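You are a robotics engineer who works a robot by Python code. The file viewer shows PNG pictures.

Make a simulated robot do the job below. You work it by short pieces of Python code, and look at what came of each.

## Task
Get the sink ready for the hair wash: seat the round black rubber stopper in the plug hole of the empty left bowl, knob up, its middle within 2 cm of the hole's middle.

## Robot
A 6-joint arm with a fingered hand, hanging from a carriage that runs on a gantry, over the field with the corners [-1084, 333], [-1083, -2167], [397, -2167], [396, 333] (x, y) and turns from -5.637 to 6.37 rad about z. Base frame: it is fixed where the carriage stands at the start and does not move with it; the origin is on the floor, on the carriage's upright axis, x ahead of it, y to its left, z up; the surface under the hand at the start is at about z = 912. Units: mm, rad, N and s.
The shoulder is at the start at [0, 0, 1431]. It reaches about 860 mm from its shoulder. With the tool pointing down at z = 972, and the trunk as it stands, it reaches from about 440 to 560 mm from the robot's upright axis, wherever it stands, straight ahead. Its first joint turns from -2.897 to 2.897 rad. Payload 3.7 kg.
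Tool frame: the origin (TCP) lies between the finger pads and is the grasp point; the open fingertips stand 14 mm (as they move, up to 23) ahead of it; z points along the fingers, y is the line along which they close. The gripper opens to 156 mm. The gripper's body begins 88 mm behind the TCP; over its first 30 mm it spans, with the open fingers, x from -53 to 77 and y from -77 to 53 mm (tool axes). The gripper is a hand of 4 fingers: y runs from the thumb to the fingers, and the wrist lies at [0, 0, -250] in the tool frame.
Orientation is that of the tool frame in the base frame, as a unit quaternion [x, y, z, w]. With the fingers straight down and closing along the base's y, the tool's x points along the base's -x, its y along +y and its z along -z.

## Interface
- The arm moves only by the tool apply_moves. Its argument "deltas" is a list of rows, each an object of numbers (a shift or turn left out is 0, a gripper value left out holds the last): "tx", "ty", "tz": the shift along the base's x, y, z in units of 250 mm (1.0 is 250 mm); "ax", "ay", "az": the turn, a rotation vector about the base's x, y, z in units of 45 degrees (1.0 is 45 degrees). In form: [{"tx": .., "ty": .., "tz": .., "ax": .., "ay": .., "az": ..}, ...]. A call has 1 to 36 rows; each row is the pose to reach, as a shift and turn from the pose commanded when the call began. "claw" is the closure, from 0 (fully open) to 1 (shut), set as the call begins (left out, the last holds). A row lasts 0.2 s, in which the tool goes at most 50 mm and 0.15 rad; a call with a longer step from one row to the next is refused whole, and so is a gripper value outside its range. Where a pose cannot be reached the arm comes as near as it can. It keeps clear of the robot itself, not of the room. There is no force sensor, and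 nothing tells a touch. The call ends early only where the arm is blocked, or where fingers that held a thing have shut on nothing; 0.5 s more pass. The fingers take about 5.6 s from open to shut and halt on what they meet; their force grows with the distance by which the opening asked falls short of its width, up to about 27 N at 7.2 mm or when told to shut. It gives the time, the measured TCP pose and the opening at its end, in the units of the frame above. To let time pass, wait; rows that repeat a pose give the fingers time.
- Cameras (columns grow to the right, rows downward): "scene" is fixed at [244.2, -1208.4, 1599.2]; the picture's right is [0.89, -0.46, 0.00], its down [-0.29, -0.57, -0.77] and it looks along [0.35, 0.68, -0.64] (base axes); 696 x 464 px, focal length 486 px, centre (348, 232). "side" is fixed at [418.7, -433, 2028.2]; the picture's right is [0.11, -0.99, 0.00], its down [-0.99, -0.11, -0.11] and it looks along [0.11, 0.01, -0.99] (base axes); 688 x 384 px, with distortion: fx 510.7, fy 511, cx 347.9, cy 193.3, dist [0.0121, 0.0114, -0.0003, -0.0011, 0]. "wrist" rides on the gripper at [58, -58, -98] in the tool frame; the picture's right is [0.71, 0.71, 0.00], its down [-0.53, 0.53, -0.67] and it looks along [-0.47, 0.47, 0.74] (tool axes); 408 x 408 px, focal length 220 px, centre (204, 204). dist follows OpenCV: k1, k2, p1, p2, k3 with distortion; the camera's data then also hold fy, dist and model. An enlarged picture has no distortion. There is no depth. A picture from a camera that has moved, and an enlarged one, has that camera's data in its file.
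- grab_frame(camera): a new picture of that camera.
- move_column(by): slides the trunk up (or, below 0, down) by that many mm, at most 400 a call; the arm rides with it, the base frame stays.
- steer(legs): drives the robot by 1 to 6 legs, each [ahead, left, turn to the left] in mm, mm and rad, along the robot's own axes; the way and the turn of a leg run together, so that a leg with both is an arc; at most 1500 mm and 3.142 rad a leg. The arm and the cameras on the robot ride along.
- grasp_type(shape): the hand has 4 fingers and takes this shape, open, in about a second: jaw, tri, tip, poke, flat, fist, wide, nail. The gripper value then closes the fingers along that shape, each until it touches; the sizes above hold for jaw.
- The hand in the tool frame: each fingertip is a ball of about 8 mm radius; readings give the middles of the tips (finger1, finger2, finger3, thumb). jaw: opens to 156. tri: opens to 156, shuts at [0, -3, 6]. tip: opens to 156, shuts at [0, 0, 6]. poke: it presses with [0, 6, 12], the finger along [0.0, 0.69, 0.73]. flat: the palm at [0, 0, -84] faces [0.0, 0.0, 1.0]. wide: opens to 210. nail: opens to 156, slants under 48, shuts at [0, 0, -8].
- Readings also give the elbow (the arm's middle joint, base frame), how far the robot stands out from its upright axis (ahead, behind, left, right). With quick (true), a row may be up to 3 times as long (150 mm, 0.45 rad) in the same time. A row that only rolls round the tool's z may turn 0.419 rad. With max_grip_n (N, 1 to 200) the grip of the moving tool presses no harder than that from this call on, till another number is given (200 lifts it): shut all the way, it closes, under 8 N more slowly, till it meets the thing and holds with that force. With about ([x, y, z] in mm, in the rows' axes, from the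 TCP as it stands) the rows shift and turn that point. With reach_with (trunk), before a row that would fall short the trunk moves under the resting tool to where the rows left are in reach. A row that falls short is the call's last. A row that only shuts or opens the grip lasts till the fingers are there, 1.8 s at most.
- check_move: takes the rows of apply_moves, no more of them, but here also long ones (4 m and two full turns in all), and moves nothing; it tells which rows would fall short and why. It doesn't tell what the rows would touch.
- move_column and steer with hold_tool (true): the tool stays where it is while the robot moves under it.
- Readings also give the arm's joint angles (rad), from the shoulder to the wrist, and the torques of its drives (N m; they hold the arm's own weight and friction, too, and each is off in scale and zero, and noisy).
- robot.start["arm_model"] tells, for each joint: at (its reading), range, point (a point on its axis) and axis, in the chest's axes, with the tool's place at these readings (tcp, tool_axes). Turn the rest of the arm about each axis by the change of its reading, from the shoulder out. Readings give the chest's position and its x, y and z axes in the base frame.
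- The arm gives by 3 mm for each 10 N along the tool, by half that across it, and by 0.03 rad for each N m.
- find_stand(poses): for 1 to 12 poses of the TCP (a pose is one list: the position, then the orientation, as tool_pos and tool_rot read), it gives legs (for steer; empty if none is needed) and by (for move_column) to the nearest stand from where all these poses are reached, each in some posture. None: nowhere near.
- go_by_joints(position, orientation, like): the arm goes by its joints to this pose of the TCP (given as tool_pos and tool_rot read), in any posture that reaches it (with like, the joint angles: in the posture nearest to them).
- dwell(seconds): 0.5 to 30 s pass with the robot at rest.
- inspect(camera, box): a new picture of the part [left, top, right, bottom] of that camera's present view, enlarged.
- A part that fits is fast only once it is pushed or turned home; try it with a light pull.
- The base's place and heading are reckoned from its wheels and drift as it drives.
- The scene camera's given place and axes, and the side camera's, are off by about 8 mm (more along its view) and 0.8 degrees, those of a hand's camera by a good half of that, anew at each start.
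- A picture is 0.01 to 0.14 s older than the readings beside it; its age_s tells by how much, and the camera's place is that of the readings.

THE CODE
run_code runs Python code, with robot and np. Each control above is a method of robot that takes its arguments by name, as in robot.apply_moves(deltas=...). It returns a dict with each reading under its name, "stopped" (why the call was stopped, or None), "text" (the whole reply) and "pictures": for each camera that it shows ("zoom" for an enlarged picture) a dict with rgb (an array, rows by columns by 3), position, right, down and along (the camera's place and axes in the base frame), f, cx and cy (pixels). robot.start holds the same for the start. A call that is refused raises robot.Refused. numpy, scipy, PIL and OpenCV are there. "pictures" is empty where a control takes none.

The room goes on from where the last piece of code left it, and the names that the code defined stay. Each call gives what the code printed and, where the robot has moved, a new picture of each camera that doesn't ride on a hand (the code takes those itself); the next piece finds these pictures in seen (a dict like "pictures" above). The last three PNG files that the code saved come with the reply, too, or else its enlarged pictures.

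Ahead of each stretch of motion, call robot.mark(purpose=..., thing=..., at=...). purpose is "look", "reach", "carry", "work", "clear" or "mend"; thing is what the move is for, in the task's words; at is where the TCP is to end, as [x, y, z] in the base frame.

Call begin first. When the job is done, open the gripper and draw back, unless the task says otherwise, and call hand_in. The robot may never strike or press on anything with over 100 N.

Request:
begin()

```text
The code runs in /workdir/runs/start0.
time_s: 0.0
tool_pos: [496.6, 97.4, 987.6]
tool_rot: [0.001, 1.0, -0.001, 0.001]
finger_gap: 156.1
shape: jaw
fingertips: [[86.4, 0.4, 6.2], [0.0, 86.4, 6.1], [-86.1, 0.5, 5.9], [-0.1, -85.8, 6.1]]
joint angles: [-0.195, 0.689, 0.0, 1.19, 0.0, -1.88, -1.375]
joint torques: [-2.32, 12.17, 0.73, 5.97, 0.07, -0.17, 0.04]
elbow: [238.9, 49.0, 1191.6]
trunk travel left (down, up): [-577.0, 102.0]
robot x, y, heading: [-1.4, -2.0, -0.003]
stands out: [592.0, 94.0, 193.0, 94.0]
chest position: [0.9, -1.0, 1430.7]
chest axes: [[1.0, 0.0, 0.0], [0.0, 1.0, 0.0], [0.0, 0.0, 1.0]]
at 0 s; pictures: scene, side
```

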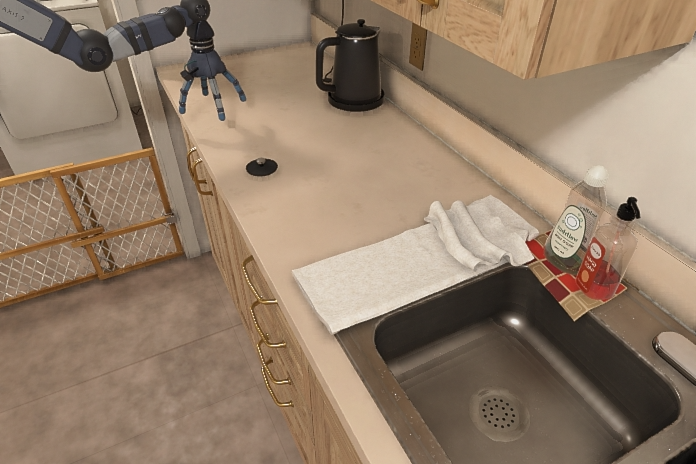

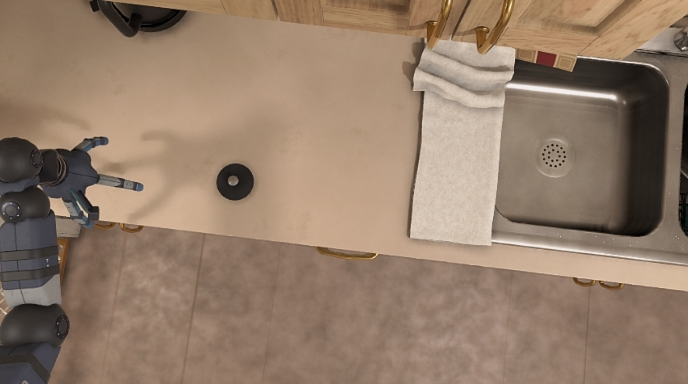

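```python
print(robot.start.keys())
print(robot.start['arm_model'])
from PIL import Image
P={}
def insp(name,cam,box):
    r=robot.inspect(camera=cam,box=box)
    p=r['pictures']['zoom']; P[name]=p
    Image.fromarray(p['rgb']).save(name+'.png')
    print(name,{k:(v if k!='rgb' else v.shape) for k,v in p.items()})
    return p
insp('sc_st','scene',[232,147,292,187])
insp('si_st','side',[200,157,270,207])
r=robot.grab_frame(camera='wrist'); p=r['pictures']['wrist']; P['w0']=p
Image.fromarray(p['rgb']).save('w0.png')
print({k:(v if k!='rgb' else v.shape) for k,v in p.items()})
```

```text
dict_keys(['stopped', 'text', 'time_s', 'tool_pos', 'tool_rot', 'finger_gap', 'shape', 'fingertips', 'joint angles', 'joint torques', 'elbow', 'trunk travel left (down, up)', 'robot x, y, heading', 'stands out', 'chest position', 'chest axes', 'pictures', 'arm_model'])
{'at': [-0.19583, 0.68941, 0.0, 1.19084, 0.00087, -1.88024, -1.37584], 'range': [[-2.86234, 2.86234], [-1.15192, 2.16421], [0.0, 0.0], [0.03491, 2.56563], [-1.46608, 1.46608], [-2.00713, 2.00713], [-3.00197, 3.00197]], 'point': [[0.0, 0.0, 98.4], [0.0, 0.0, 0.0], [63.5, 12.6, -78.5], [238.4, 47.3, -239.5], [428.6, 85.0, -214.3], [497.0, 98.5, -192.0], [497.0, 98.5, -262.0]], 'axis': [[0.0, 0.0, -1.0], [0.1946, -0.9809, 0.0], [0.0, 0.0, 0.0], [0.1946, -0.9809, 0.0], [0.2988, 0.0593, -0.9525], [0.1938, -0.981, -0.0003], [0.0, 0.0003, -1.0]], 'slides': [False, False, False, False, False, False, False], 'tcp': [497.0, 98.6, -442.4], 'tool_axes': [[-1.0, -0.0001, 0.0], [-0.0001, 1.0, 0.0003], [0.0, 0.0003, -1.0]]}
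sc_st {'position': array([  244.2, -1208.4,  1599.2]), 'right': array([ 0.8889, -0.4581,  0.    ]), 'down': array([-0.2946, -0.5716, -0.7658]), 'along': array([ 0.3508,  0.6808, -0.643 ]), 'f': 5633.2, 'cx': 1345.6, 'cy': 986.0, 'age_s': 0.079, 'rgb': (464, 696, 3)}
si_st {'position': array([ 418.7, -433. , 2028.2]), 'right': array([ 0.1117, -0.9937,  0.    ]), 'down': array([-0.9878, -0.111 , -0.1096]), 'along': array([ 0.1089,  0.0122, -0.994 ]), 'f': 3908.7, 'cx': 1206.4, 'cy': 277.3, 'age_s': 0.091, 'rgb': (382, 688, 3)}
{'position': array([ 438.6,   39.3, 1086.3]), 'right': array([-7.072e-01,  7.070e-01,  6.000e-04]), 'down': array([0.5267, 0.5264, 0.6674]), 'along': array([ 0.4716,  0.4723, -0.7447]), 'f': 220.5, 'cx': 204.0, 'cy': 204.0, 'age_s': 0.038, 'rgb': (408, 408, 3)}
at 0 s; pictures: sc_st.png, si_st.png, w0.png
```

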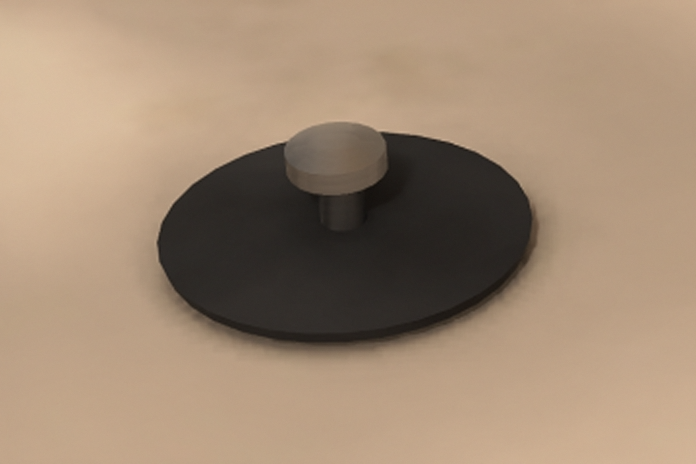

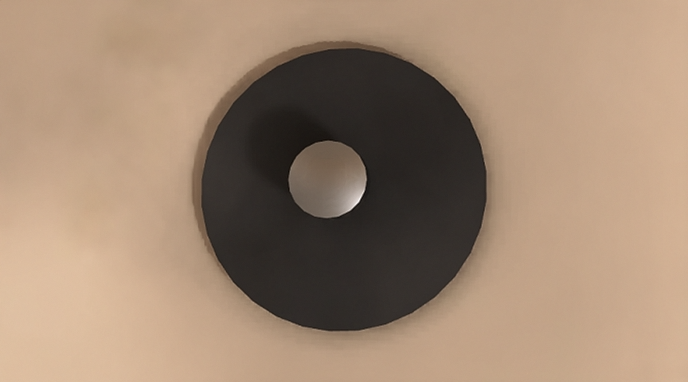

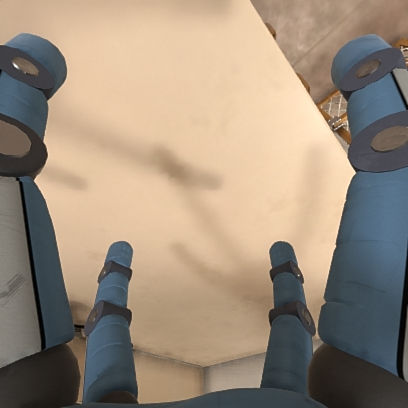

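```python
insp('sc_h','scene',[455,384,545,444])
insp('si_h','side',[515,133,595,178])
insp('sc_hand','scene',[150,40,280,130])
for k,p in robot.start['pictures'].items():
    print(k,{k:(v if k!='rgb' else v.shape) for k,v in p.items()})
```

```text
sc_h {'position': array([  244.2, -1208.4,  1599.2]), 'right': array([ 0.8889, -0.4581,  0.    ]), 'down': array([-0.2946, -0.5716, -0.7658]), 'along': array([ 0.3508,  0.6808, -0.643 ]), 'f': 3755.4, 'cx': -827.5, 'cy': -1175.5, 'age_s': 0.079, 'rgb': (464, 696, 3)}
si_h {'position': array([ 418.7, -433. , 2028.2]), 'right': array([ 0.1117, -0.9937,  0.    ]), 'down': array([-0.9878, -0.111 , -0.1096]), 'along': array([ 0.1089,  0.0122, -0.994 ]), 'f': 4343.0, 'cx': -1414.8, 'cy': 511.6, 'age_s': 0.091, 'rgb': (382, 688, 3)}
sc_hand {'position': array([  244.2, -1208.4,  1599.2]), 'right': array([ 0.8889, -0.4581,  0.    ]), 'down': array([-0.2946, -0.5716, -0.7658]), 'along': array([ 0.3508,  0.6808, -0.643 ]), 'f': 2503.6, 'cx': 1033.7, 'cy': 989.9, 'age_s': 0.079, 'rgb': (464, 696, 3)}
scene {'position': array([  244.2, -1208.4,  1599.2]), 'right': array([ 0.8889, -0.4581,  0.    ]), 'down': array([-0.2946, -0.5716, -0.7658]), 'along': array([ 0.3508,  0.6808, -0.643 ]), 'f': 485.6, 'cx': 348.0, 'cy': 232.0, 'age_s': 0.079, 'rgb': (464, 696, 3)}
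wrist {'position': array([ 438.6,   39.3, 1086.3]), 'right': array([-7.072e-01,  7.070e-01,  6.000e-04]), 'down': array([0.5267, 0.5264, 0.6674]), 'along': array([ 0.4716,  0.4723, -0.7447]), 'f': 220.5, 'cx': 204.0, 'cy': 204.0, 'age_s': 0.038, 'rgb': (408, 408, 3)}
side {'position': array([ 418.7, -433. , 2028.2]), 'right': array([ 0.1117, -0.9937,  0.    ]), 'down': array([-0.9878, -0.111 , -0.1096]), 'along': array([ 0.1089,  0.0122, -0.994 ]), 'f': 510.7, 'cx': 347.9, 'cy': 193.3, 'fy': 511.0, 'dist': array([ 0.0121,  0.0114, -0.0003, -0.0011,  0.    ]), 'model': 'radial', 'age_s': 0.091, 'rgb': (384, 688, 3)}
at 0 s; pictures: sc_h.png, si_h.png, sc_hand.png
```

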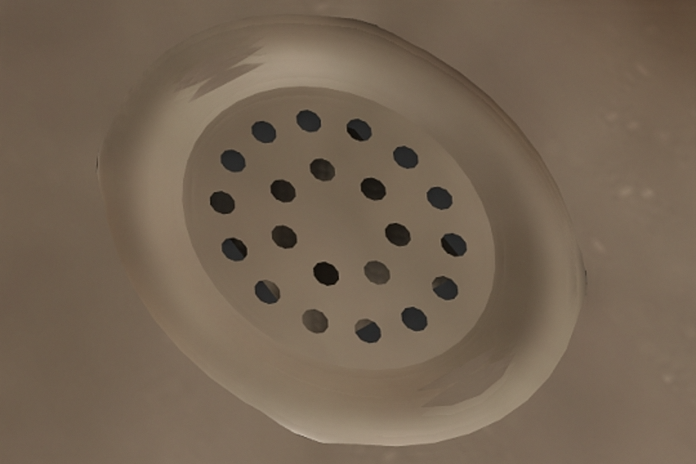

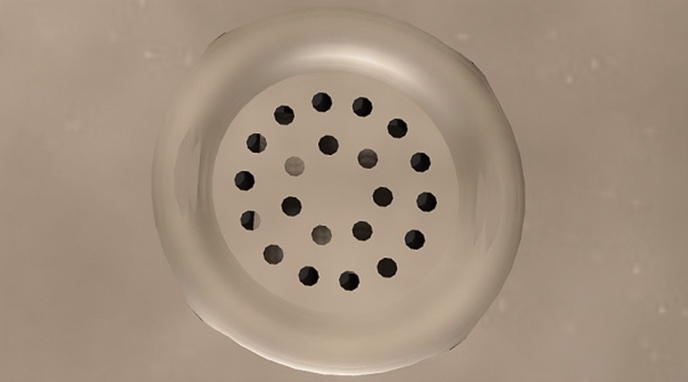

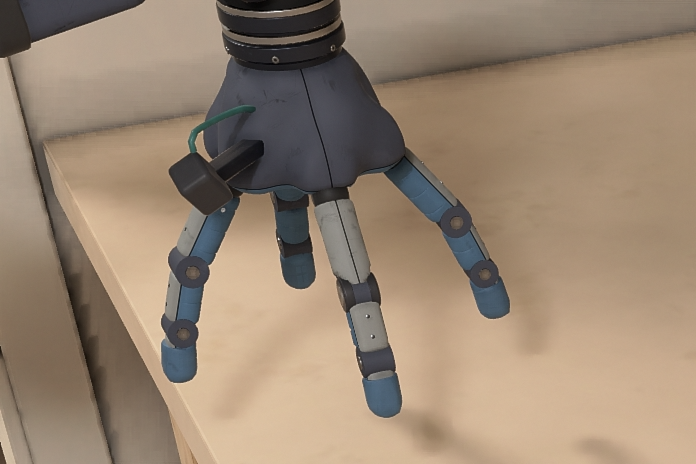

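```python
insp('si_hand','side',[0,125,180,235])
insp('si_sink','side',[420,20,688,290])
insp('sc_sink','scene',[330,210,696,464])
```

```text
si_hand {'position': array([ 418.7, -433. , 2028.2]), 'right': array([ 0.1117, -0.9937,  0.    ]), 'down': array([-0.9878, -0.111 , -0.1096]), 'along': array([ 0.1089,  0.0122, -0.994 ]), 'f': 1780.6, 'cx': 1213.1, 'cy': 237.2, 'age_s': 0.091, 'rgb': (382, 688, 3)}
si_sink {'position': array([ 418.7, -433. , 2028.2]), 'right': array([ 0.1117, -0.9937,  0.    ]), 'down': array([-0.9878, -0.111 , -0.1096]), 'along': array([ 0.1089,  0.0122, -0.994 ]), 'f': 724.3, 'cx': 194.4, 'cy': 245.1, 'age_s': 0.091, 'rgb': (382, 688, 3)}
sc_sink {'position': array([  244.2, -1208.4,  1599.2]), 'right': array([ 0.8889, -0.4581,  0.    ]), 'down': array([-0.2946, -0.5716, -0.7658]), 'along': array([ 0.3508,  0.6808, -0.643 ]), 'f': 887.1, 'cx': 60.3, 'cy': 40.2, 'age_s': 0.079, 'rgb': (464, 696, 3)}
at 0 s; pictures: si_hand.png, si_sink.png, sc_sink.png
```

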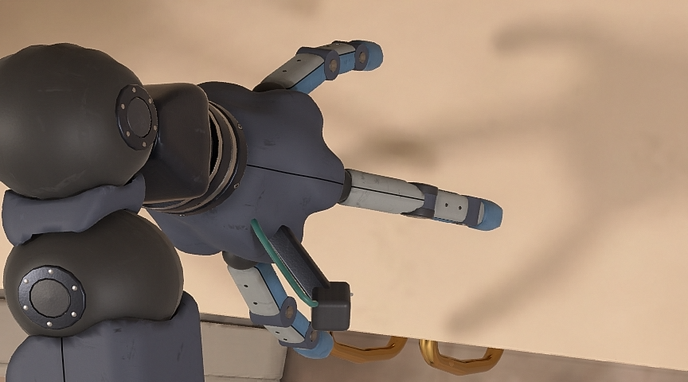

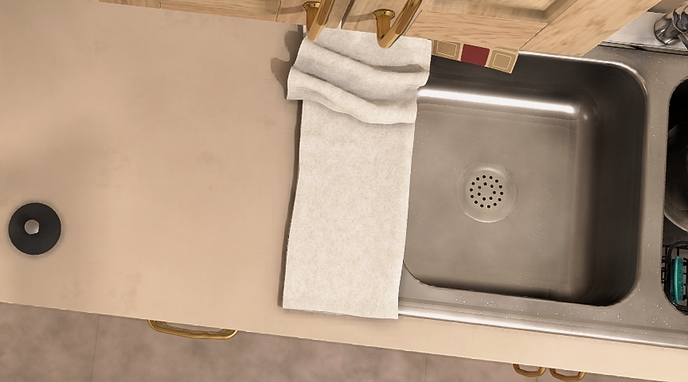

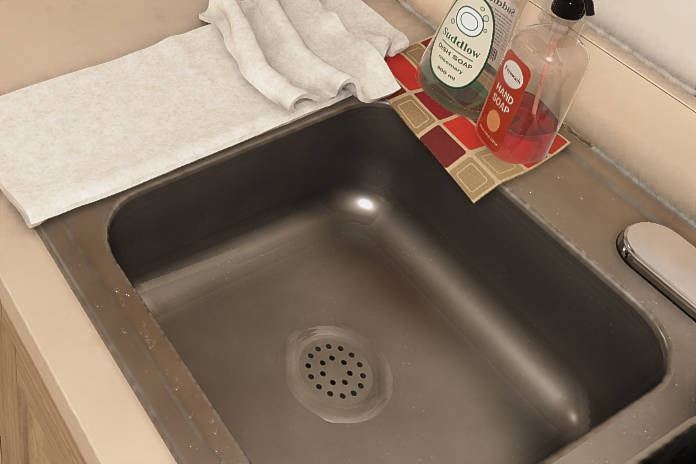

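```python
from scipy.spatial.transform import Rotation as Rot
def ray(p,u,v):
    d=p['along']+p['right']*(u-p['cx'])/p['f']+p['down']*(v-p['cy'])/p['f']
    return np.array(p['position'],float),d/np.linalg.norm(d)
def proj(p,X):
    d=np.array(X)-p['position']
    return np.array([p['cx']+p['f']*(d@p['right'])/(d@p['along']),p['cy']+p['f']*(d@p['down'])/(d@p['along'])])
def tri(*rs):
    A=np.zeros((3,3));b=np.zeros(3)
    for o,d in rs:
        M=np.eye(3)-np.outer(d,d);A+=M;b+=M@o
    X=np.linalg.solve(A,b)
    return X.round(1),[round(np.linalg.norm(np.cross(X-o,d)),1) for o,d in rs]
def onz(p,u,v,z):
    o,d=ray(p,u,v);return (o+d*(z-o[2])/d[2]).round(1)
print('knob top',tri(ray(P['sc_st'],335.5,149),ray(P['si_st'],327,179)))
print('disc',tri(ray(P['sc_st'],345,233),ray(P['si_st'],344,189)))
print('hole',tri(ray(P['sc_h'],338.5,227),ray(P['si_h'],335.5,191)))
s=robot.start
R0=Rot.from_quat(s['tool_rot']).as_matrix()
tips=[np.array(s['tool_pos'])+R0@np.array(t) for t in s['fingertips']]
for t in tips: print(t.round(1),proj(P['sc_hand'],t).round(1),proj(P['si_hand'],t).round(1), proj(P['w0'],t).round(1))
print('thumb',tri(ray(P['sc_hand'],385,400),ray(P['si_hand'],489,216)))
print('f3',tri(ray(P['sc_hand'],493,303),ray(P['si_hand'],369,55)))
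print('f1',tri(ray(P['sc_hand'],179,366),ray(P['si_hand'],318,345)))
for z in (912,918): print(onz(P['sc_st'],345,233,z),onz(P['si_st'],344,189,z))
```

```text
knob top (array([ 533.9, -173.7,  953.1]), [np.float64(2.6), np.float64(2.6)])
disc (array([ 533.8, -173.7,  931.8]), [np.float64(2.8), np.float64(2.8)])
hole (array([ 707.4, -918. ,  768.6]), [np.float64(1.1), np.float64(1.1)])
[410.2  98.  981.2] [194.4 389.8] [313.5 346.5] [350.5  74.9]
[496.8 183.8 981.3] [312.1 296.6] [194.9 185.2] [281.3 250.5]
[582.7  97.7 981.9] [503.7 324.2] [361.5  59.5] [126.8 251. ]
[496.5  11.6 981.7] [397.3 421.6] [481.5 217.7] [58.9 75. ]
thumb (array([4.9330e+02, 1.0000e-01, 1.0004e+03]), [np.float64(3.4), np.float64(3.4)])
f3 (array([ 579. ,   84.6, 1001.3]), [np.float64(3.8), np.float64(3.8)])
f1 (array([ 407.7,   86.2, 1001. ]), [np.float64(3.9), np.float64(3.9)])
[ 539.5 -142.5  912. ] [ 538.7 -169.6  912. ]
[ 536.9 -151.8  918. ] [ 538. -171.  918.]
at 0 s; pictures: none, as the robot has not moved
```

```python
from scipy.optimize import least_squares
def corr(p,c):
    q=dict(p);R=Rot.from_rotvec(c[3:6]).as_matrix()
    q['position']=np.array(p['position'])+c[:3]
    for k in('right','down','along'):q[k]=R@p[k]
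    return q
known=[('sc_hand',(179,366),tips[0]),('sc_hand',(298,274),tips[1]),('sc_hand',(493,303),tips[2]),('sc_hand',(385,400),tips[3]),
       ('si_hand',(318,345),tips[0]),('si_hand',(369,55),tips[2]),('si_hand',(489,216),tips[3])]
ties={'knob':[('sc_st',(335.5,149)),('si_st',(327,179))],'disc':[('sc_st',(345,233)),('si_st',(344,189))],'hole':[('sc_h',(338.5,227)),('si_h',(335.5,191))],
 'towel':[('sc_sink',(30,226)),('si_sink',(398,318))],'mat':[('sc_sink',(474,202)),('si_sink',(511,73))]}
def fit(zc={'disc':(916,2)}):
    names=list(ties)
    x0=np.r_[np.zeros(12),np.concatenate([tri(*[ray(P[n],*uv) for n,uv in ties[k]])[0] for k in names])]
    def cam(n,x): return corr(P[n],x[:6] if n.startswith('sc') else x[6:12])
    def res(x):
        r=[x[0:3]/6,x[3:6]/0.009,x[6:9]/6,x[9:12]/0.009]
        for n,uv,X in known: r.append((proj(cam(n,x),X)-uv)/P[n]['f']/0.001)
        for i,k in enumerate(names):
            X=x[12+3*i:15+3*i]
            for n,uv in ties[k]: r.append((proj(cam(n,x),X)-uv)/max(1.5,P[n]['f']*0.0004))
            if k in zc: r.append([(X[2]-zc[k][0])/zc[k][1]])
        return np.concatenate(r)
    o=least_squares(res,x0,x_scale='jac');sd=np.sqrt(np.diag(np.linalg.inv(o.jac.T@o.jac)))
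    print('cost',o.cost,o.x[:12].round(4))
    for i,k in enumerate(names):print(k,o.x[12+3*i:15+3*i].round(1),sd[12+3*i:15+3*i].round(1))
    return o.x
X=fit()
C=lambda n:corr(P[n],X[:6] if n.startswith('sc') else X[6:12])
for uv in [(405,265),(430,288),(600,305),(636,280),(647,90),(620,62),(520,52)]: print('rim',onz(C('si_sink'),*uv,915))
for uv in [(108,235),(130,195),(360,103),(500,185),(665,345)]: print('rim',onz(C('sc_sink'),*uv,915))
cur=np.array(s['tool_pos'])
def row(d,a=(0,0,0)): return dict(tx=d[0]/250,ty=d[1]/250,tz=d[2]/250,ax=a[0]/(np.pi/4),ay=a[1]/(np.pi/4),az=a[2]/(np.pi/4))
print(robot.check_move(deltas=[row(np.array([537,-162,975])-cur),row(np.array([537,-162,936])-cur)])['text'])
print(robot.find_stand(poses=[[537,-162,990,0,1,0,0],[537,-162,935,0,1,0,0]])['text'])
print(robot.find_stand(poses=[[710,-910,990,0,1,0,0],[710,-910,770,0,1,0,0]])['text'])
```

```text
cost 3.938994534305847 [ 2.2653e+00  3.5844e+00 -3.9105e+00 -7.5000e-03 -1.4000e-03 -9.0000e-04
 -1.7395e+00  3.3821e+00 -8.4130e-01  1.0000e-04 -1.8000e-03  3.8000e-03]
knob [ 537.7 -166.4  936.4] [1.1 1.4 1.6]
disc [ 537.5 -166.5  915. ] [1.1 1.3 1.4]
hole [ 713.6 -918.6  756.5] [4.4 3.2 6.1]
towel [ 462.7 -733.3  927.5] [3.1 3.1 4.7]
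mat [ 878.2 -889.1  900.2] [5.4 3.4 6. ]
rim [ 547.6 -741.3  915. ]
rim [ 516.7 -782.4  915. ]
rim [  520.8 -1043.    915. ]
rim [  565.5 -1095.9   915. ]
rim [  869.  -1098.8   915. ]
rim [  910. -1054.   915.]
rim [ 908.2 -894.9  915. ]
rim [ 526.7 -767.1  915. ]
rim [ 569.8 -735.   915. ]
rim [ 860.4 -738.6  915. ]
rim [ 904.7 -891.9  915. ]
rim [  889.8 -1081.3   915. ]
would fall short: row 2 (row 2: the arm is stretched; short by 4.0 mm and 0.0 rad; the last pose is in reach with the trunk moved by -50.0 mm; with reach_with the robot looks for a place from which the rows are in reach)
fingertips at the last pose, as now bent (base frame): [[451.0, -161.0, 931.0], [537.0, -75.0, 931.0], [623.0, -161.0, 931.0], [537.0, -247.0, 931.0]]
legs: [[225.0, -75.0, 0.0]]
by: 100.0
legs: None
by: None
at 0 s; pictures: scene, side
```

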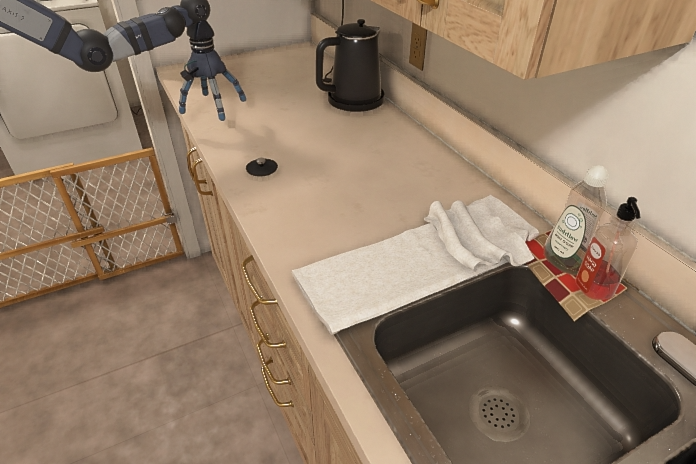

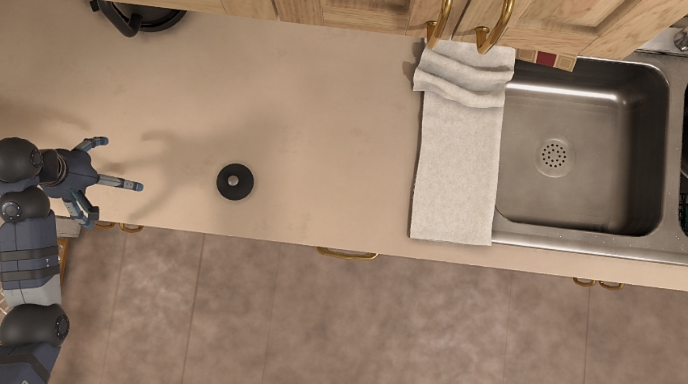

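```python
def show(r):
    for k in ('stopped','time_s','tool_pos','tool_rot','finger_gap','fingertips','joint angles','joint torques','robot x, y, heading','chest position'): print(k,r.get(k))
def path(d,n,a=(0,0,0)):
    d=np.array(d,float);a=np.array(a,float)
    ts=np.arange(1,n+1)/n; ts=0.5*ts+0.5*(3*ts**2-2*ts**3)
    return [row(d*t,a*t) for t in ts]
robot.mark(purpose='reach',thing='black rubber stopper',at=[538,-166,972])
r=robot.steer(legs=[[50,-90,0]]);show(r)
if not r['stopped']:
    d=np.array([537.7,-166.4,972])-np.array(r['tool_pos'])
    rows=path(d,16)
    for q in rows:q['claw']=0.68
    try:
        r=robot.apply_moves(deltas=path(d,16),claw=0.68)
    except (robot.Refused,TypeError) as e:
        print('refused',e); r=robot.apply_moves(deltas=rows)
    show(r)
def wrist(name):
    p=robot.grab_frame(camera='wrist')['pictures']['wrist'];P[name]=p
    Image.fromarray(p['rgb']).resize((816,816),Image.LANCZOS).save(name+'.png')
    print({k:(v if k!='rgb' else v.shape) for k,v in p.items()})
wrist('w1')
insp('sc_1','scene',[217,122,307,182])
insp('si_1','side',[175,147,285,217])
```

```text
stopped None
time_s 1.0
tool_pos [548.5, 4.7, 987.6]
tool_rot [0.001, 1.0, -0.001, 0.001]
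finger_gap 156.1
fingertips [[86.4, 0.4, 6.2], [0.0, 86.4, 6.1], [-86.1, 0.5, 5.9], [-0.1, -85.8, 6.1]]
joint angles [-0.195, 0.689, 0.0, 1.19, 0.005, -1.88, -1.381]
joint torques [-3.63, 11.96, 0.58, 5.63, 0.11, -0.25, 0.01]
robot x, y, heading [49.4, -91.4, 0.002]
chest position [51.6, -92.6, 1431.0]
stopped None
time_s 4.7
tool_pos [538.3, -163.7, 972.5]
tool_rot [0.001, 1.0, -0.001, 0.001]
finger_gap 51.0
fingertips [[33.0, -1.0, 6.3], [-0.2, 33.4, 5.6], [-32.5, -0.3, 5.9], [-0.2, -32.9, 6.4]]
joint angles [0.148, 0.627, 0.0, 1.251, 0.002, -1.878, -1.723]
joint torques [-2.14, 11.02, 0.72, 6.1, -0.02, -0.13, 0.09]
robot x, y, heading [49.8, -91.3, 0.002]
chest position [52.3, -91.0, 1430.9]
{'position': array([ 478.4, -224.9, 1070.7]), 'right': array([-0.7078,  0.7064, -0.0014]), 'down': array([0.5254, 0.5276, 0.6676]), 'along': array([ 0.4724,  0.4717, -0.7445]), 'f': 220.5, 'cx': 204.0, 'cy': 204.0, 'age_s': 0.041, 'rgb': (408, 408, 3)}
sc_1 {'position': array([  244.2, -1208.4,  1599.2]), 'right': array([ 0.8889, -0.4581,  0.    ]), 'down': array([-0.2946, -0.5716, -0.7658]), 'along': array([ 0.3508,  0.6808, -0.643 ]), 'f': 3755.4, 'cx': 1013.1, 'cy': 850.7, 'age_s': 0.082, 'rgb': (464, 696, 3)}
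si_1 {'position': array([ 418.7, -433. , 2028.2]), 'right': array([ 0.1117, -0.9937,  0.    ]), 'down': array([-0.9878, -0.111 , -0.1096]), 'along': array([ 0.1089,  0.0122, -0.994 ]), 'f': 2792.0, 'cx': 987.0, 'cy': 252.6, 'age_s': 0.094, 'rgb': (382, 688, 3)}
at 5 s; pictures: scene, side, w1.png, sc_1.png, si_1.png
```

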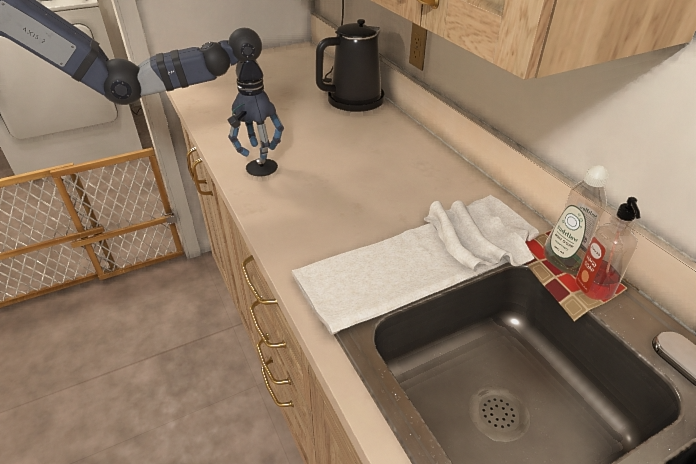

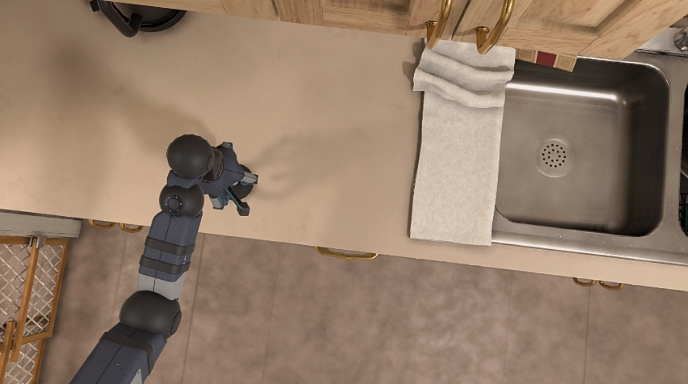

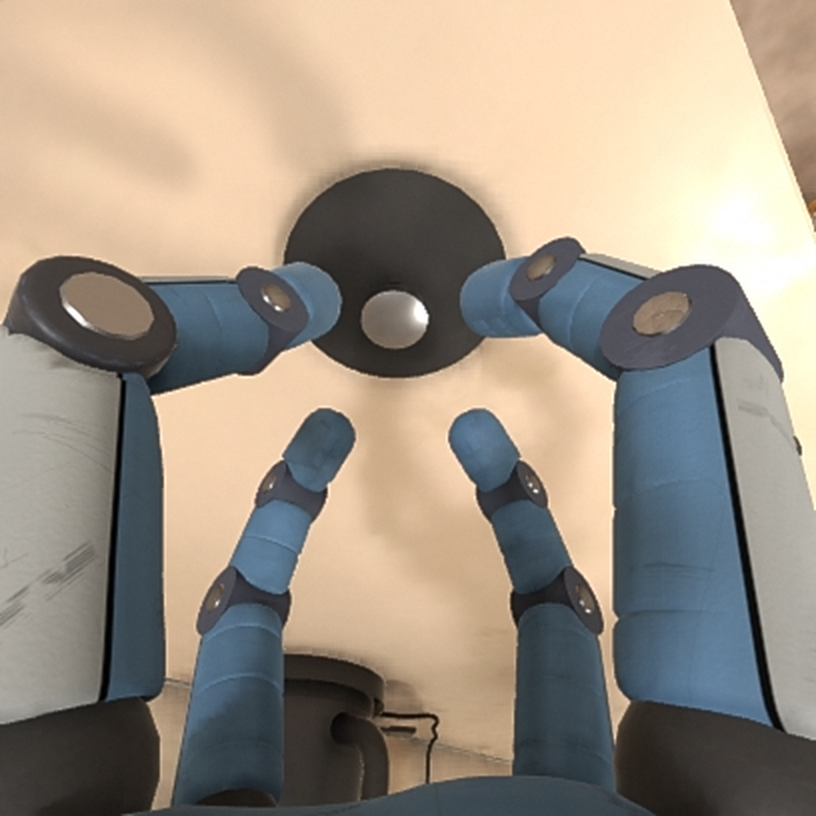

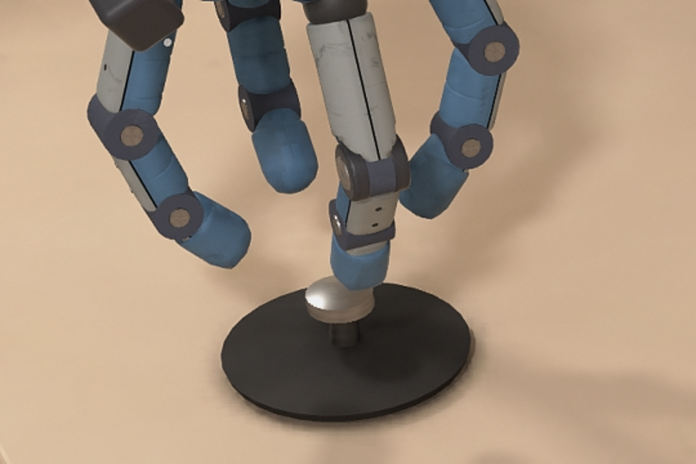

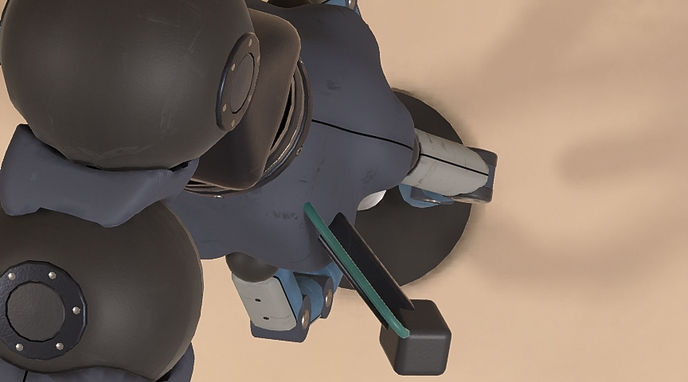

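```python
g=robot.grab_frame(camera='wrist');print(g['text'])
print({k:v for k,v in g.items() if k not in('pictures','text')})
# nominal wrist camera in the tool frame
def camR(p): return np.c_[p['right'],p['down'],p['along']]
Rtc=R0.T@camR(P['w0']); ptc=R0.T@(P['w0']['position']-np.array(s['tool_pos']))
print(Rtc.round(3),ptc)
def toolpose(p):
    R=camR(p)@Rtc.T; return p['position']-R@ptc,R
t1,R1=toolpose(P['w1']);print(t1,Rot.from_matrix(R1).as_quat())
ft1=np.array(r['fingertips'])
for t in ft1:
    W=t1+R1@t;print(W.round(1),proj(C('sc_1'),W).round(1),(2*proj(P['w1'],W)).round(1))
for z in (933,936,939):print(onz(P['w1'],395/2,320/2,z))
insp('w1z','wrist',[125,75,275,245]);
insp('sc_1z','scene',[232,135,286,171]);
```

```text
taken
{'stopped': None, 'taken': ''}
[[ 0.709 -0.527 -0.469]
 [ 0.706  0.526  0.475]
 [-0.003 -0.667  0.745]] [ 57.68608774 -58.41308526 -98.699173  ]
[ 536.51642963 -166.88397467  972.01975048] [ 6.24139634e-04  9.99996935e-01 -1.61428891e-03  1.77041640e-03]
[ 503.5 -167.9  965.6] [228.7 242.2] [493.3 306.8]
[ 536.8 -133.5  966.3] [292.6 167.5] [477.5 435.4]
[ 569.  -167.2  966.2] [421.5 192. ] [338.5 432.8]
[ 536.7 -199.8  965.7] [361.5 264.3] [320.2 309.7]
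[ 539.3 -170.7  933. ]
[ 538.  -171.9  936. ]
[ 536.7 -173.   939. ]
w1z {'position': array([ 478.4, -224.9, 1070.7]), 'right': array([-0.7078,  0.7064, -0.0014]), 'down': array([0.5254, 0.5276, 0.6676]), 'along': array([ 0.4724,  0.4717, -0.7445]), 'f': 529.3, 'cx': 213.6, 'cy': 309.6, 'age_s': 0.041, 'rgb': (408, 408, 3)}
sc_1z {'position': array([  244.2, -1208.4,  1599.2]), 'right': array([ 0.8889, -0.4581,  0.    ]), 'down': array([-0.2946, -0.5716, -0.7658]), 'along': array([ 0.3508,  0.6808, -0.643 ]), 'f': 6259.1, 'cx': 1495.1, 'cy': 1250.2, 'age_s': 0.082, 'rgb': (464, 696, 3)}
at 5 s; pictures: w1z.png, sc_1z.png
```

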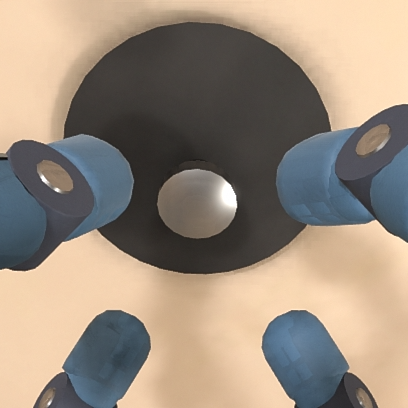

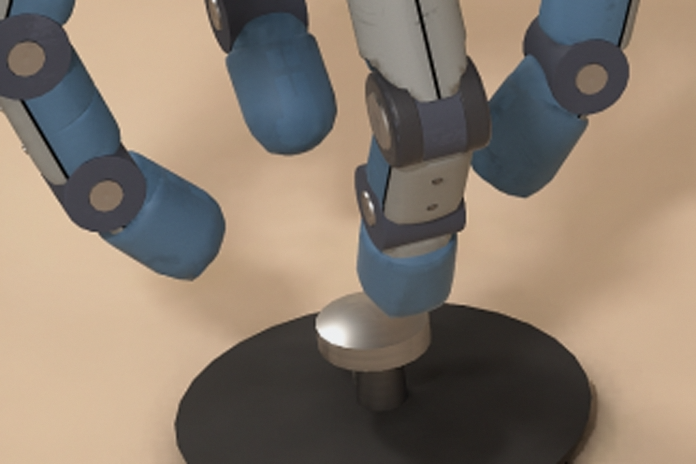

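```python
robot.mark(purpose='reach',thing='black rubber stopper',at=[537,-169.4,936])
r=robot.apply_moves(deltas=path([0.4,-2.4,-36],5));show(r)
wrist('w2')
insp('sc_2','scene',[232,145,292,185]);
```

```text
stopped None
time_s 6.2
tool_pos [537.4, -166.8, 937.4]
tool_rot [0.001, 1.0, -0.001, 0.001]
finger_gap 51.0
fingertips [[33.0, -1.0, 6.3], [-0.2, 33.4, 5.6], [-32.5, -0.3, 5.9], [-0.2, -32.9, 6.4]]
joint angles [0.154, 0.616, 0.0, 1.136, 0.002, -1.752, -1.726]
joint torques [-2.41, 11.09, 0.59, 6.28, -0.01, -0.07, 0.09]
robot x, y, heading [49.8, -91.3, 0.002]
chest position [52.3, -91.0, 1430.9]
{'position': array([ 479.6, -225.9, 1036.1]), 'right': array([-0.7077,  0.7065,  0.0012]), 'down': array([0.5267, 0.5264, 0.6674]), 'along': array([ 0.4709,  0.473 , -0.7446]), 'f': 220.5, 'cx': 204.0, 'cy': 204.0, 'age_s': 0.044, 'rgb': (408, 408, 3)}
sc_2 {'position': array([  244.2, -1208.4,  1599.2]), 'right': array([ 0.8889, -0.4581,  0.    ]), 'down': array([-0.2946, -0.5716, -0.7658]), 'along': array([ 0.3508,  0.6808, -0.643 ]), 'f': 5633.2, 'cx': 1345.6, 'cy': 1009.2, 'age_s': 0.119, 'rgb': (464, 696, 3)}
at 6 s; pictures: scene, side, w2.png, sc_2.png
```

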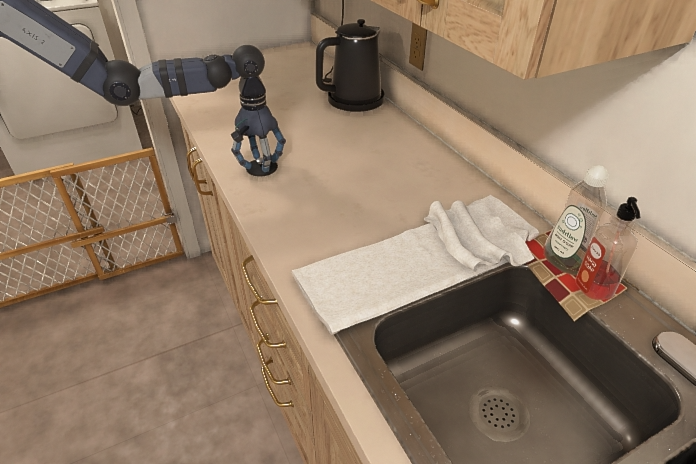

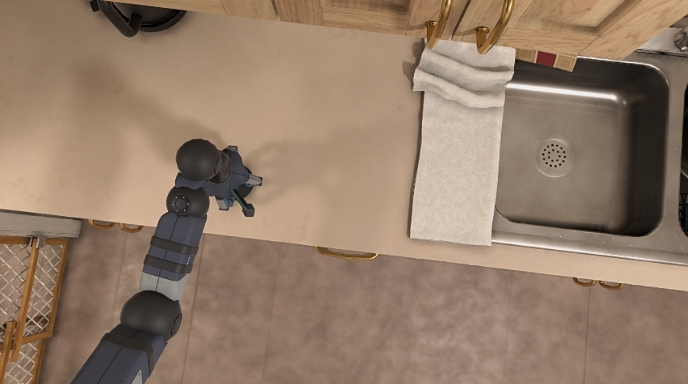

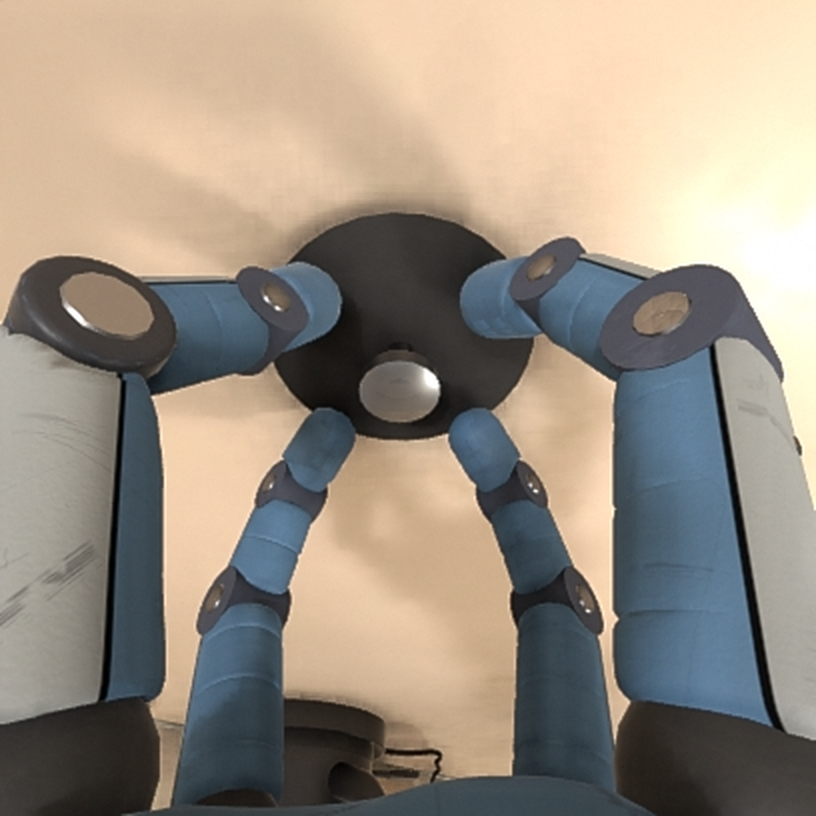

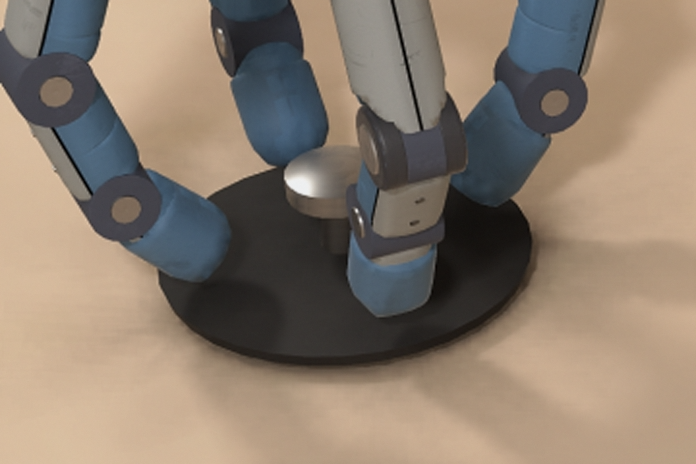

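```python
print(tri(ray(P['w2'],(400+6)/2,(392+4.4)/2),ray(C('sc_st'),335.5,149)))
robot.mark(purpose='reach',thing='black rubber stopper',at=[537,-168,936])
r=robot.apply_moves(deltas=[row([0,0,-1])],claw=1.0,max_grip_n=12);show(r);print(r['text'])
wrist('w3')
insp('sc_3','scene',[232,145,292,185]);
```

```text
(array([ 538.2, -167.3,  937.6]), [np.float64(0.8), np.float64(0.8)])
stopped None
time_s 6.8
tool_pos [537.7, -166.6, 936.3]
tool_rot [0.001, 1.0, -0.001, 0.001]
finger_gap 41.3
fingertips [[27.8, -0.4, 5.5], [0.2, 28.4, 5.6], [-27.2, 0.0, 6.1], [-0.5, -27.5, 5.4]]
joint angles [0.154, 0.616, 0.0, 1.133, 0.002, -1.749, -1.726]
joint torques [-2.1, 11.25, 0.45, 6.21, 0.1, -0.18, 0.02]
robot x, y, heading [49.8, -91.3, 0.002]
chest position [52.3, -91.0, 1430.9]
time_s: 6.8
tool_pos: [537.7, -166.6, 936.3]
tool_rot: [0.001, 1.0, -0.001, 0.001]
finger_gap: 41.3
shape: jaw
fingertips: [[27.8, -0.4, 5.5], [0.2, 28.4, 5.6], [-27.2, 0.0, 6.1], [-0.5, -27.5, 5.4]]
joint angles: [0.154, 0.616, 0.0, 1.133, 0.002, -1.749, -1.726]
joint torques: [-2.1, 11.25, 0.45, 6.21, 0.1, -0.18, 0.02]
elbow: [271.3, -126.8, 1174.6]
joints allow a turn about the tool's z of: [4.712, -1.222]
trunk travel left (down, up): [-577.0, 102.0]
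robot x, y, heading: [49.8, -91.3, 0.002]
stands out: [555.0, 94.0, 94.0, 158.0]
chest position: [52.3, -91.0, 1430.9]
chest axes: [[1.0, 0.0, 0.0], [0.0, 1.0, 0.0], [0.0, 0.0, 1.0]]
{'position': array([ 478.2, -225.1, 1035. ]), 'right': array([-7.074e-01,  7.068e-01, -6.000e-04]), 'down': array([0.5251, 0.5262, 0.6689]), 'along': array([ 0.4731,  0.4729, -0.7434]), 'f': 220.5, 'cx': 204.0, 'cy': 204.0, 'age_s': 0.036, 'rgb': (408, 408, 3)}
sc_3 {'position': array([  244.2, -1208.4,  1599.2]), 'right': array([ 0.8889, -0.4581,  0.    ]), 'down': array([-0.2946, -0.5716, -0.7658]), 'along': array([ 0.3508,  0.6808, -0.643 ]), 'f': 5633.2, 'cx': 1345.6, 'cy': 1009.2, 'age_s': 0.128, 'rgb': (464, 696, 3)}
at 8 s; pictures: scene, side, w3.png, sc_3.png
```

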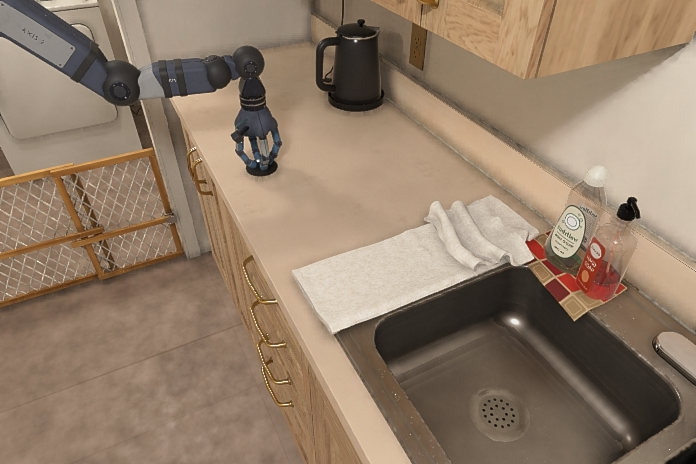

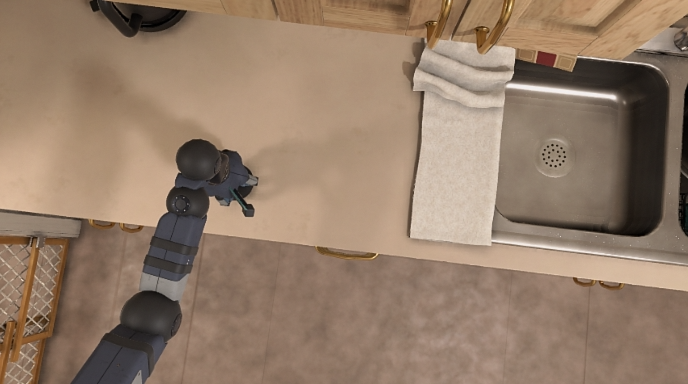

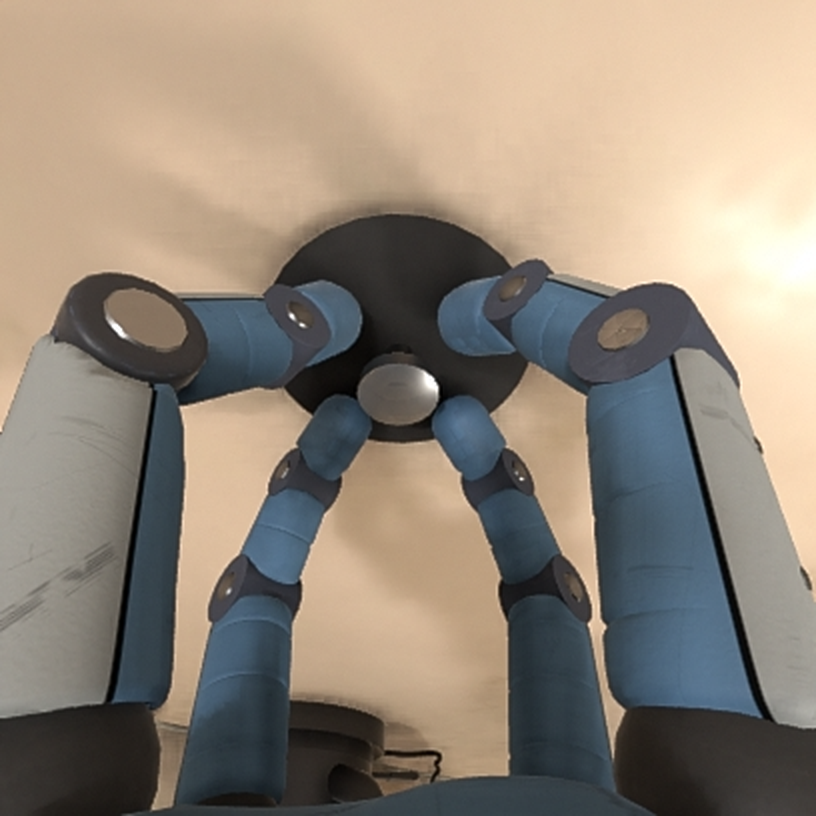

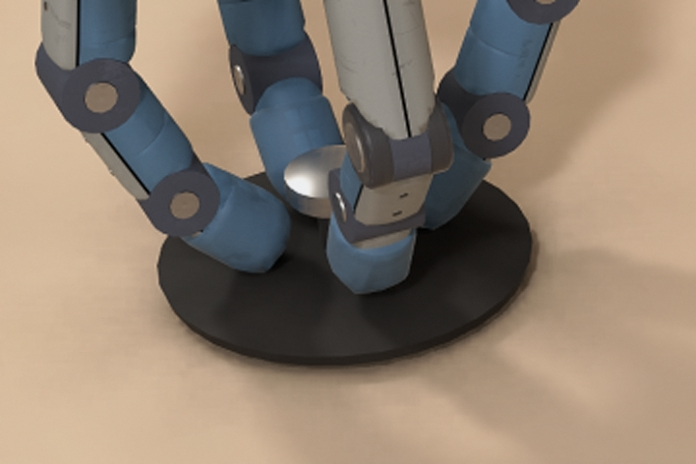

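```python
r=robot.dwell(seconds=0.5);show(r)
wrist('w3')
insp('sc_3','scene',[232,145,292,185]);
```

```text
stopped None
time_s 8.0
tool_pos [537.6, -166.6, 936.2]
tool_rot [0.001, 1.0, -0.001, 0.001]
finger_gap 16.7
fingertips [[14.9, -0.1, 5.5], [0.0, 14.4, 6.0], [-15.5, 0.4, 6.4], [0.5, -16.0, 5.6]]
joint angles [0.154, 0.614, 0.0, 1.133, 0.002, -1.749, -1.724]
joint torques [-2.14, 11.13, 0.57, 5.96, 0.09, -0.05, 0.02]
robot x, y, heading [49.8, -91.3, 0.002]
chest position [52.2, -91.0, 1430.9]
{'position': array([ 478.1, -225.1, 1034.9]), 'right': array([-7.073e-01,  7.069e-01, -6.000e-04]), 'down': array([0.5252, 0.5262, 0.6688]), 'along': array([ 0.4731,  0.4729, -0.7434]), 'f': 220.5, 'cx': 204.0, 'cy': 204.0, 'age_s': 0.031, 'rgb': (408, 408, 3)}
sc_3 {'position': array([  244.2, -1208.4,  1599.2]), 'right': array([ 0.8889, -0.4581,  0.    ]), 'down': array([-0.2946, -0.5716, -0.7658]), 'along': array([ 0.3508,  0.6808, -0.643 ]), 'f': 5633.2, 'cx': 1345.6, 'cy': 1009.2, 'age_s': 0.106, 'rgb': (464, 696, 3)}
at 8 s; pictures: scene, side, w3.png, sc_3.png
```

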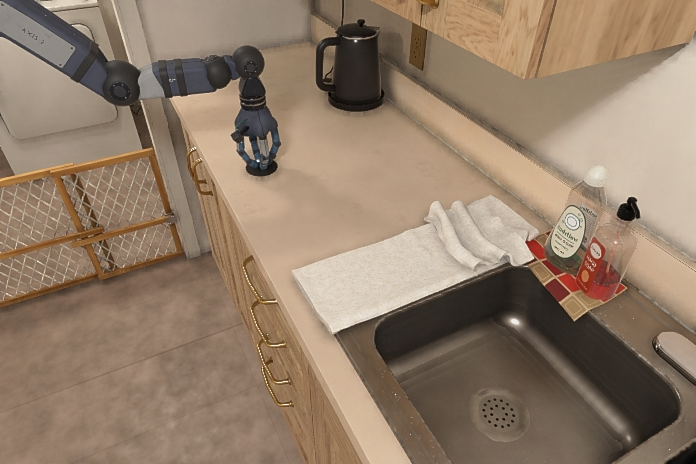

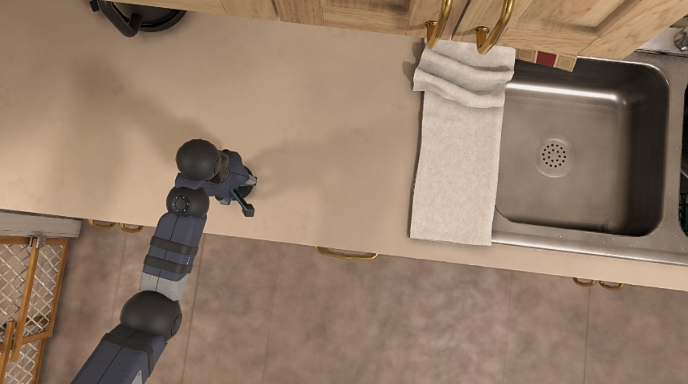

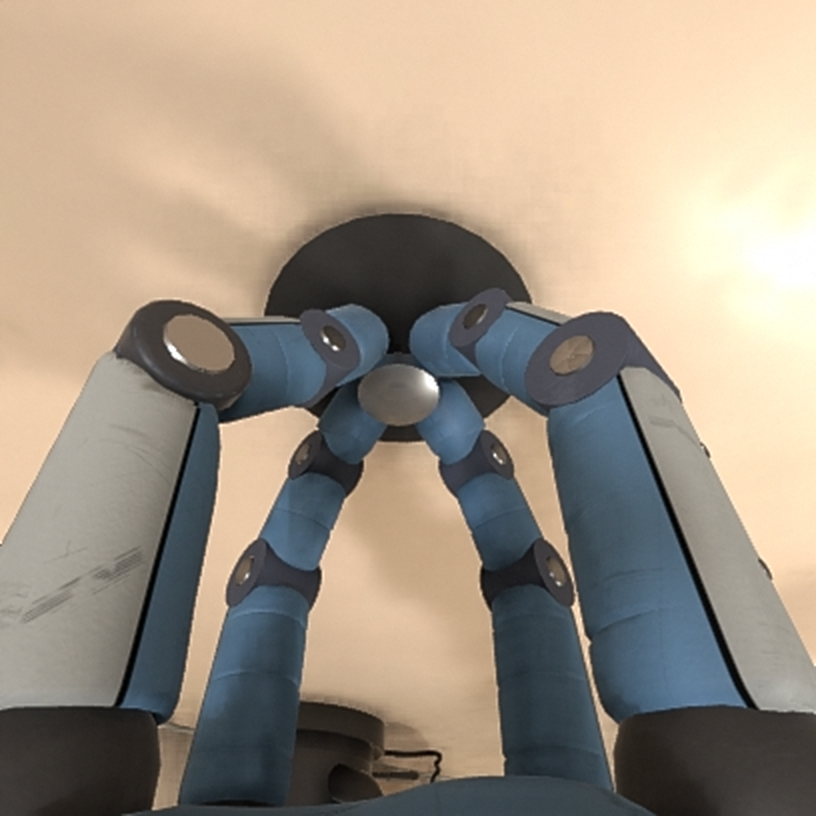

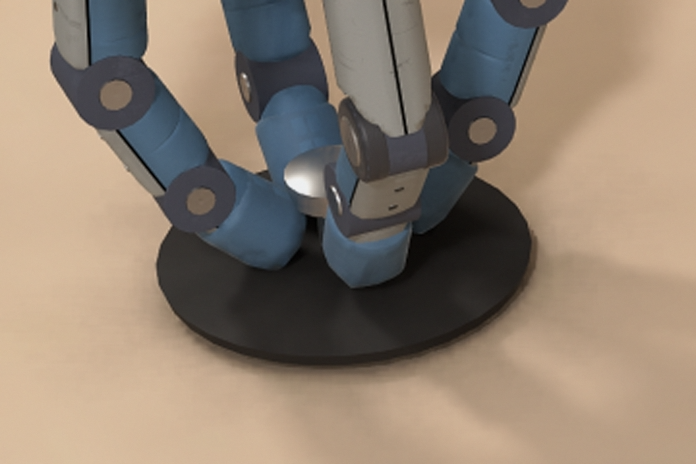

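```python
robot.mark(purpose='carry',thing='black rubber stopper',at=[538,-167,991])
r=robot.apply_moves(deltas=path([0,0,55],5));show(r)
wrist('w4')
insp('sc_4','scene',[222,117,312,177]);
```

```text
stopped None
time_s 9.5
tool_pos [538.3, -167.6, 990.7]
tool_rot [0.001, 1.0, -0.001, 0.001]
finger_gap 17.2
fingertips [[14.9, -0.8, 5.3], [-0.4, 12.4, 4.1], [-14.1, -0.1, 4.5], [-0.4, -16.2, 4.9]]
joint angles [0.154, 0.642, 0.0, 1.29, 0.0, -1.932, -1.724]
joint torques [-2.26, 11.62, 0.56, 6.23, 0.13, -0.21, 0.01]
robot x, y, heading [49.8, -91.3, 0.002]
chest position [52.2, -91.0, 1430.9]
{'position': array([ 479. , -226.9, 1089.4]), 'right': array([-7.076e-01,  7.066e-01,  1.000e-04]), 'down': array([0.5259, 0.5265, 0.668 ]), 'along': array([ 0.472 ,  0.4727, -0.7441]), 'f': 220.5, 'cx': 204.0, 'cy': 204.0, 'age_s': 0.035, 'rgb': (408, 408, 3)}
sc_4 {'position': array([  244.2, -1208.4,  1599.2]), 'right': array([ 0.8889, -0.4581,  0.    ]), 'down': array([-0.2946, -0.5716, -0.7658]), 'along': array([ 0.3508,  0.6808, -0.643 ]), 'f': 3755.4, 'cx': 974.4, 'cy': 889.3, 'age_s': 0.076, 'rgb': (464, 696, 3)}
at 10 s; pictures: scene, side, w4.png, sc_4.png
```

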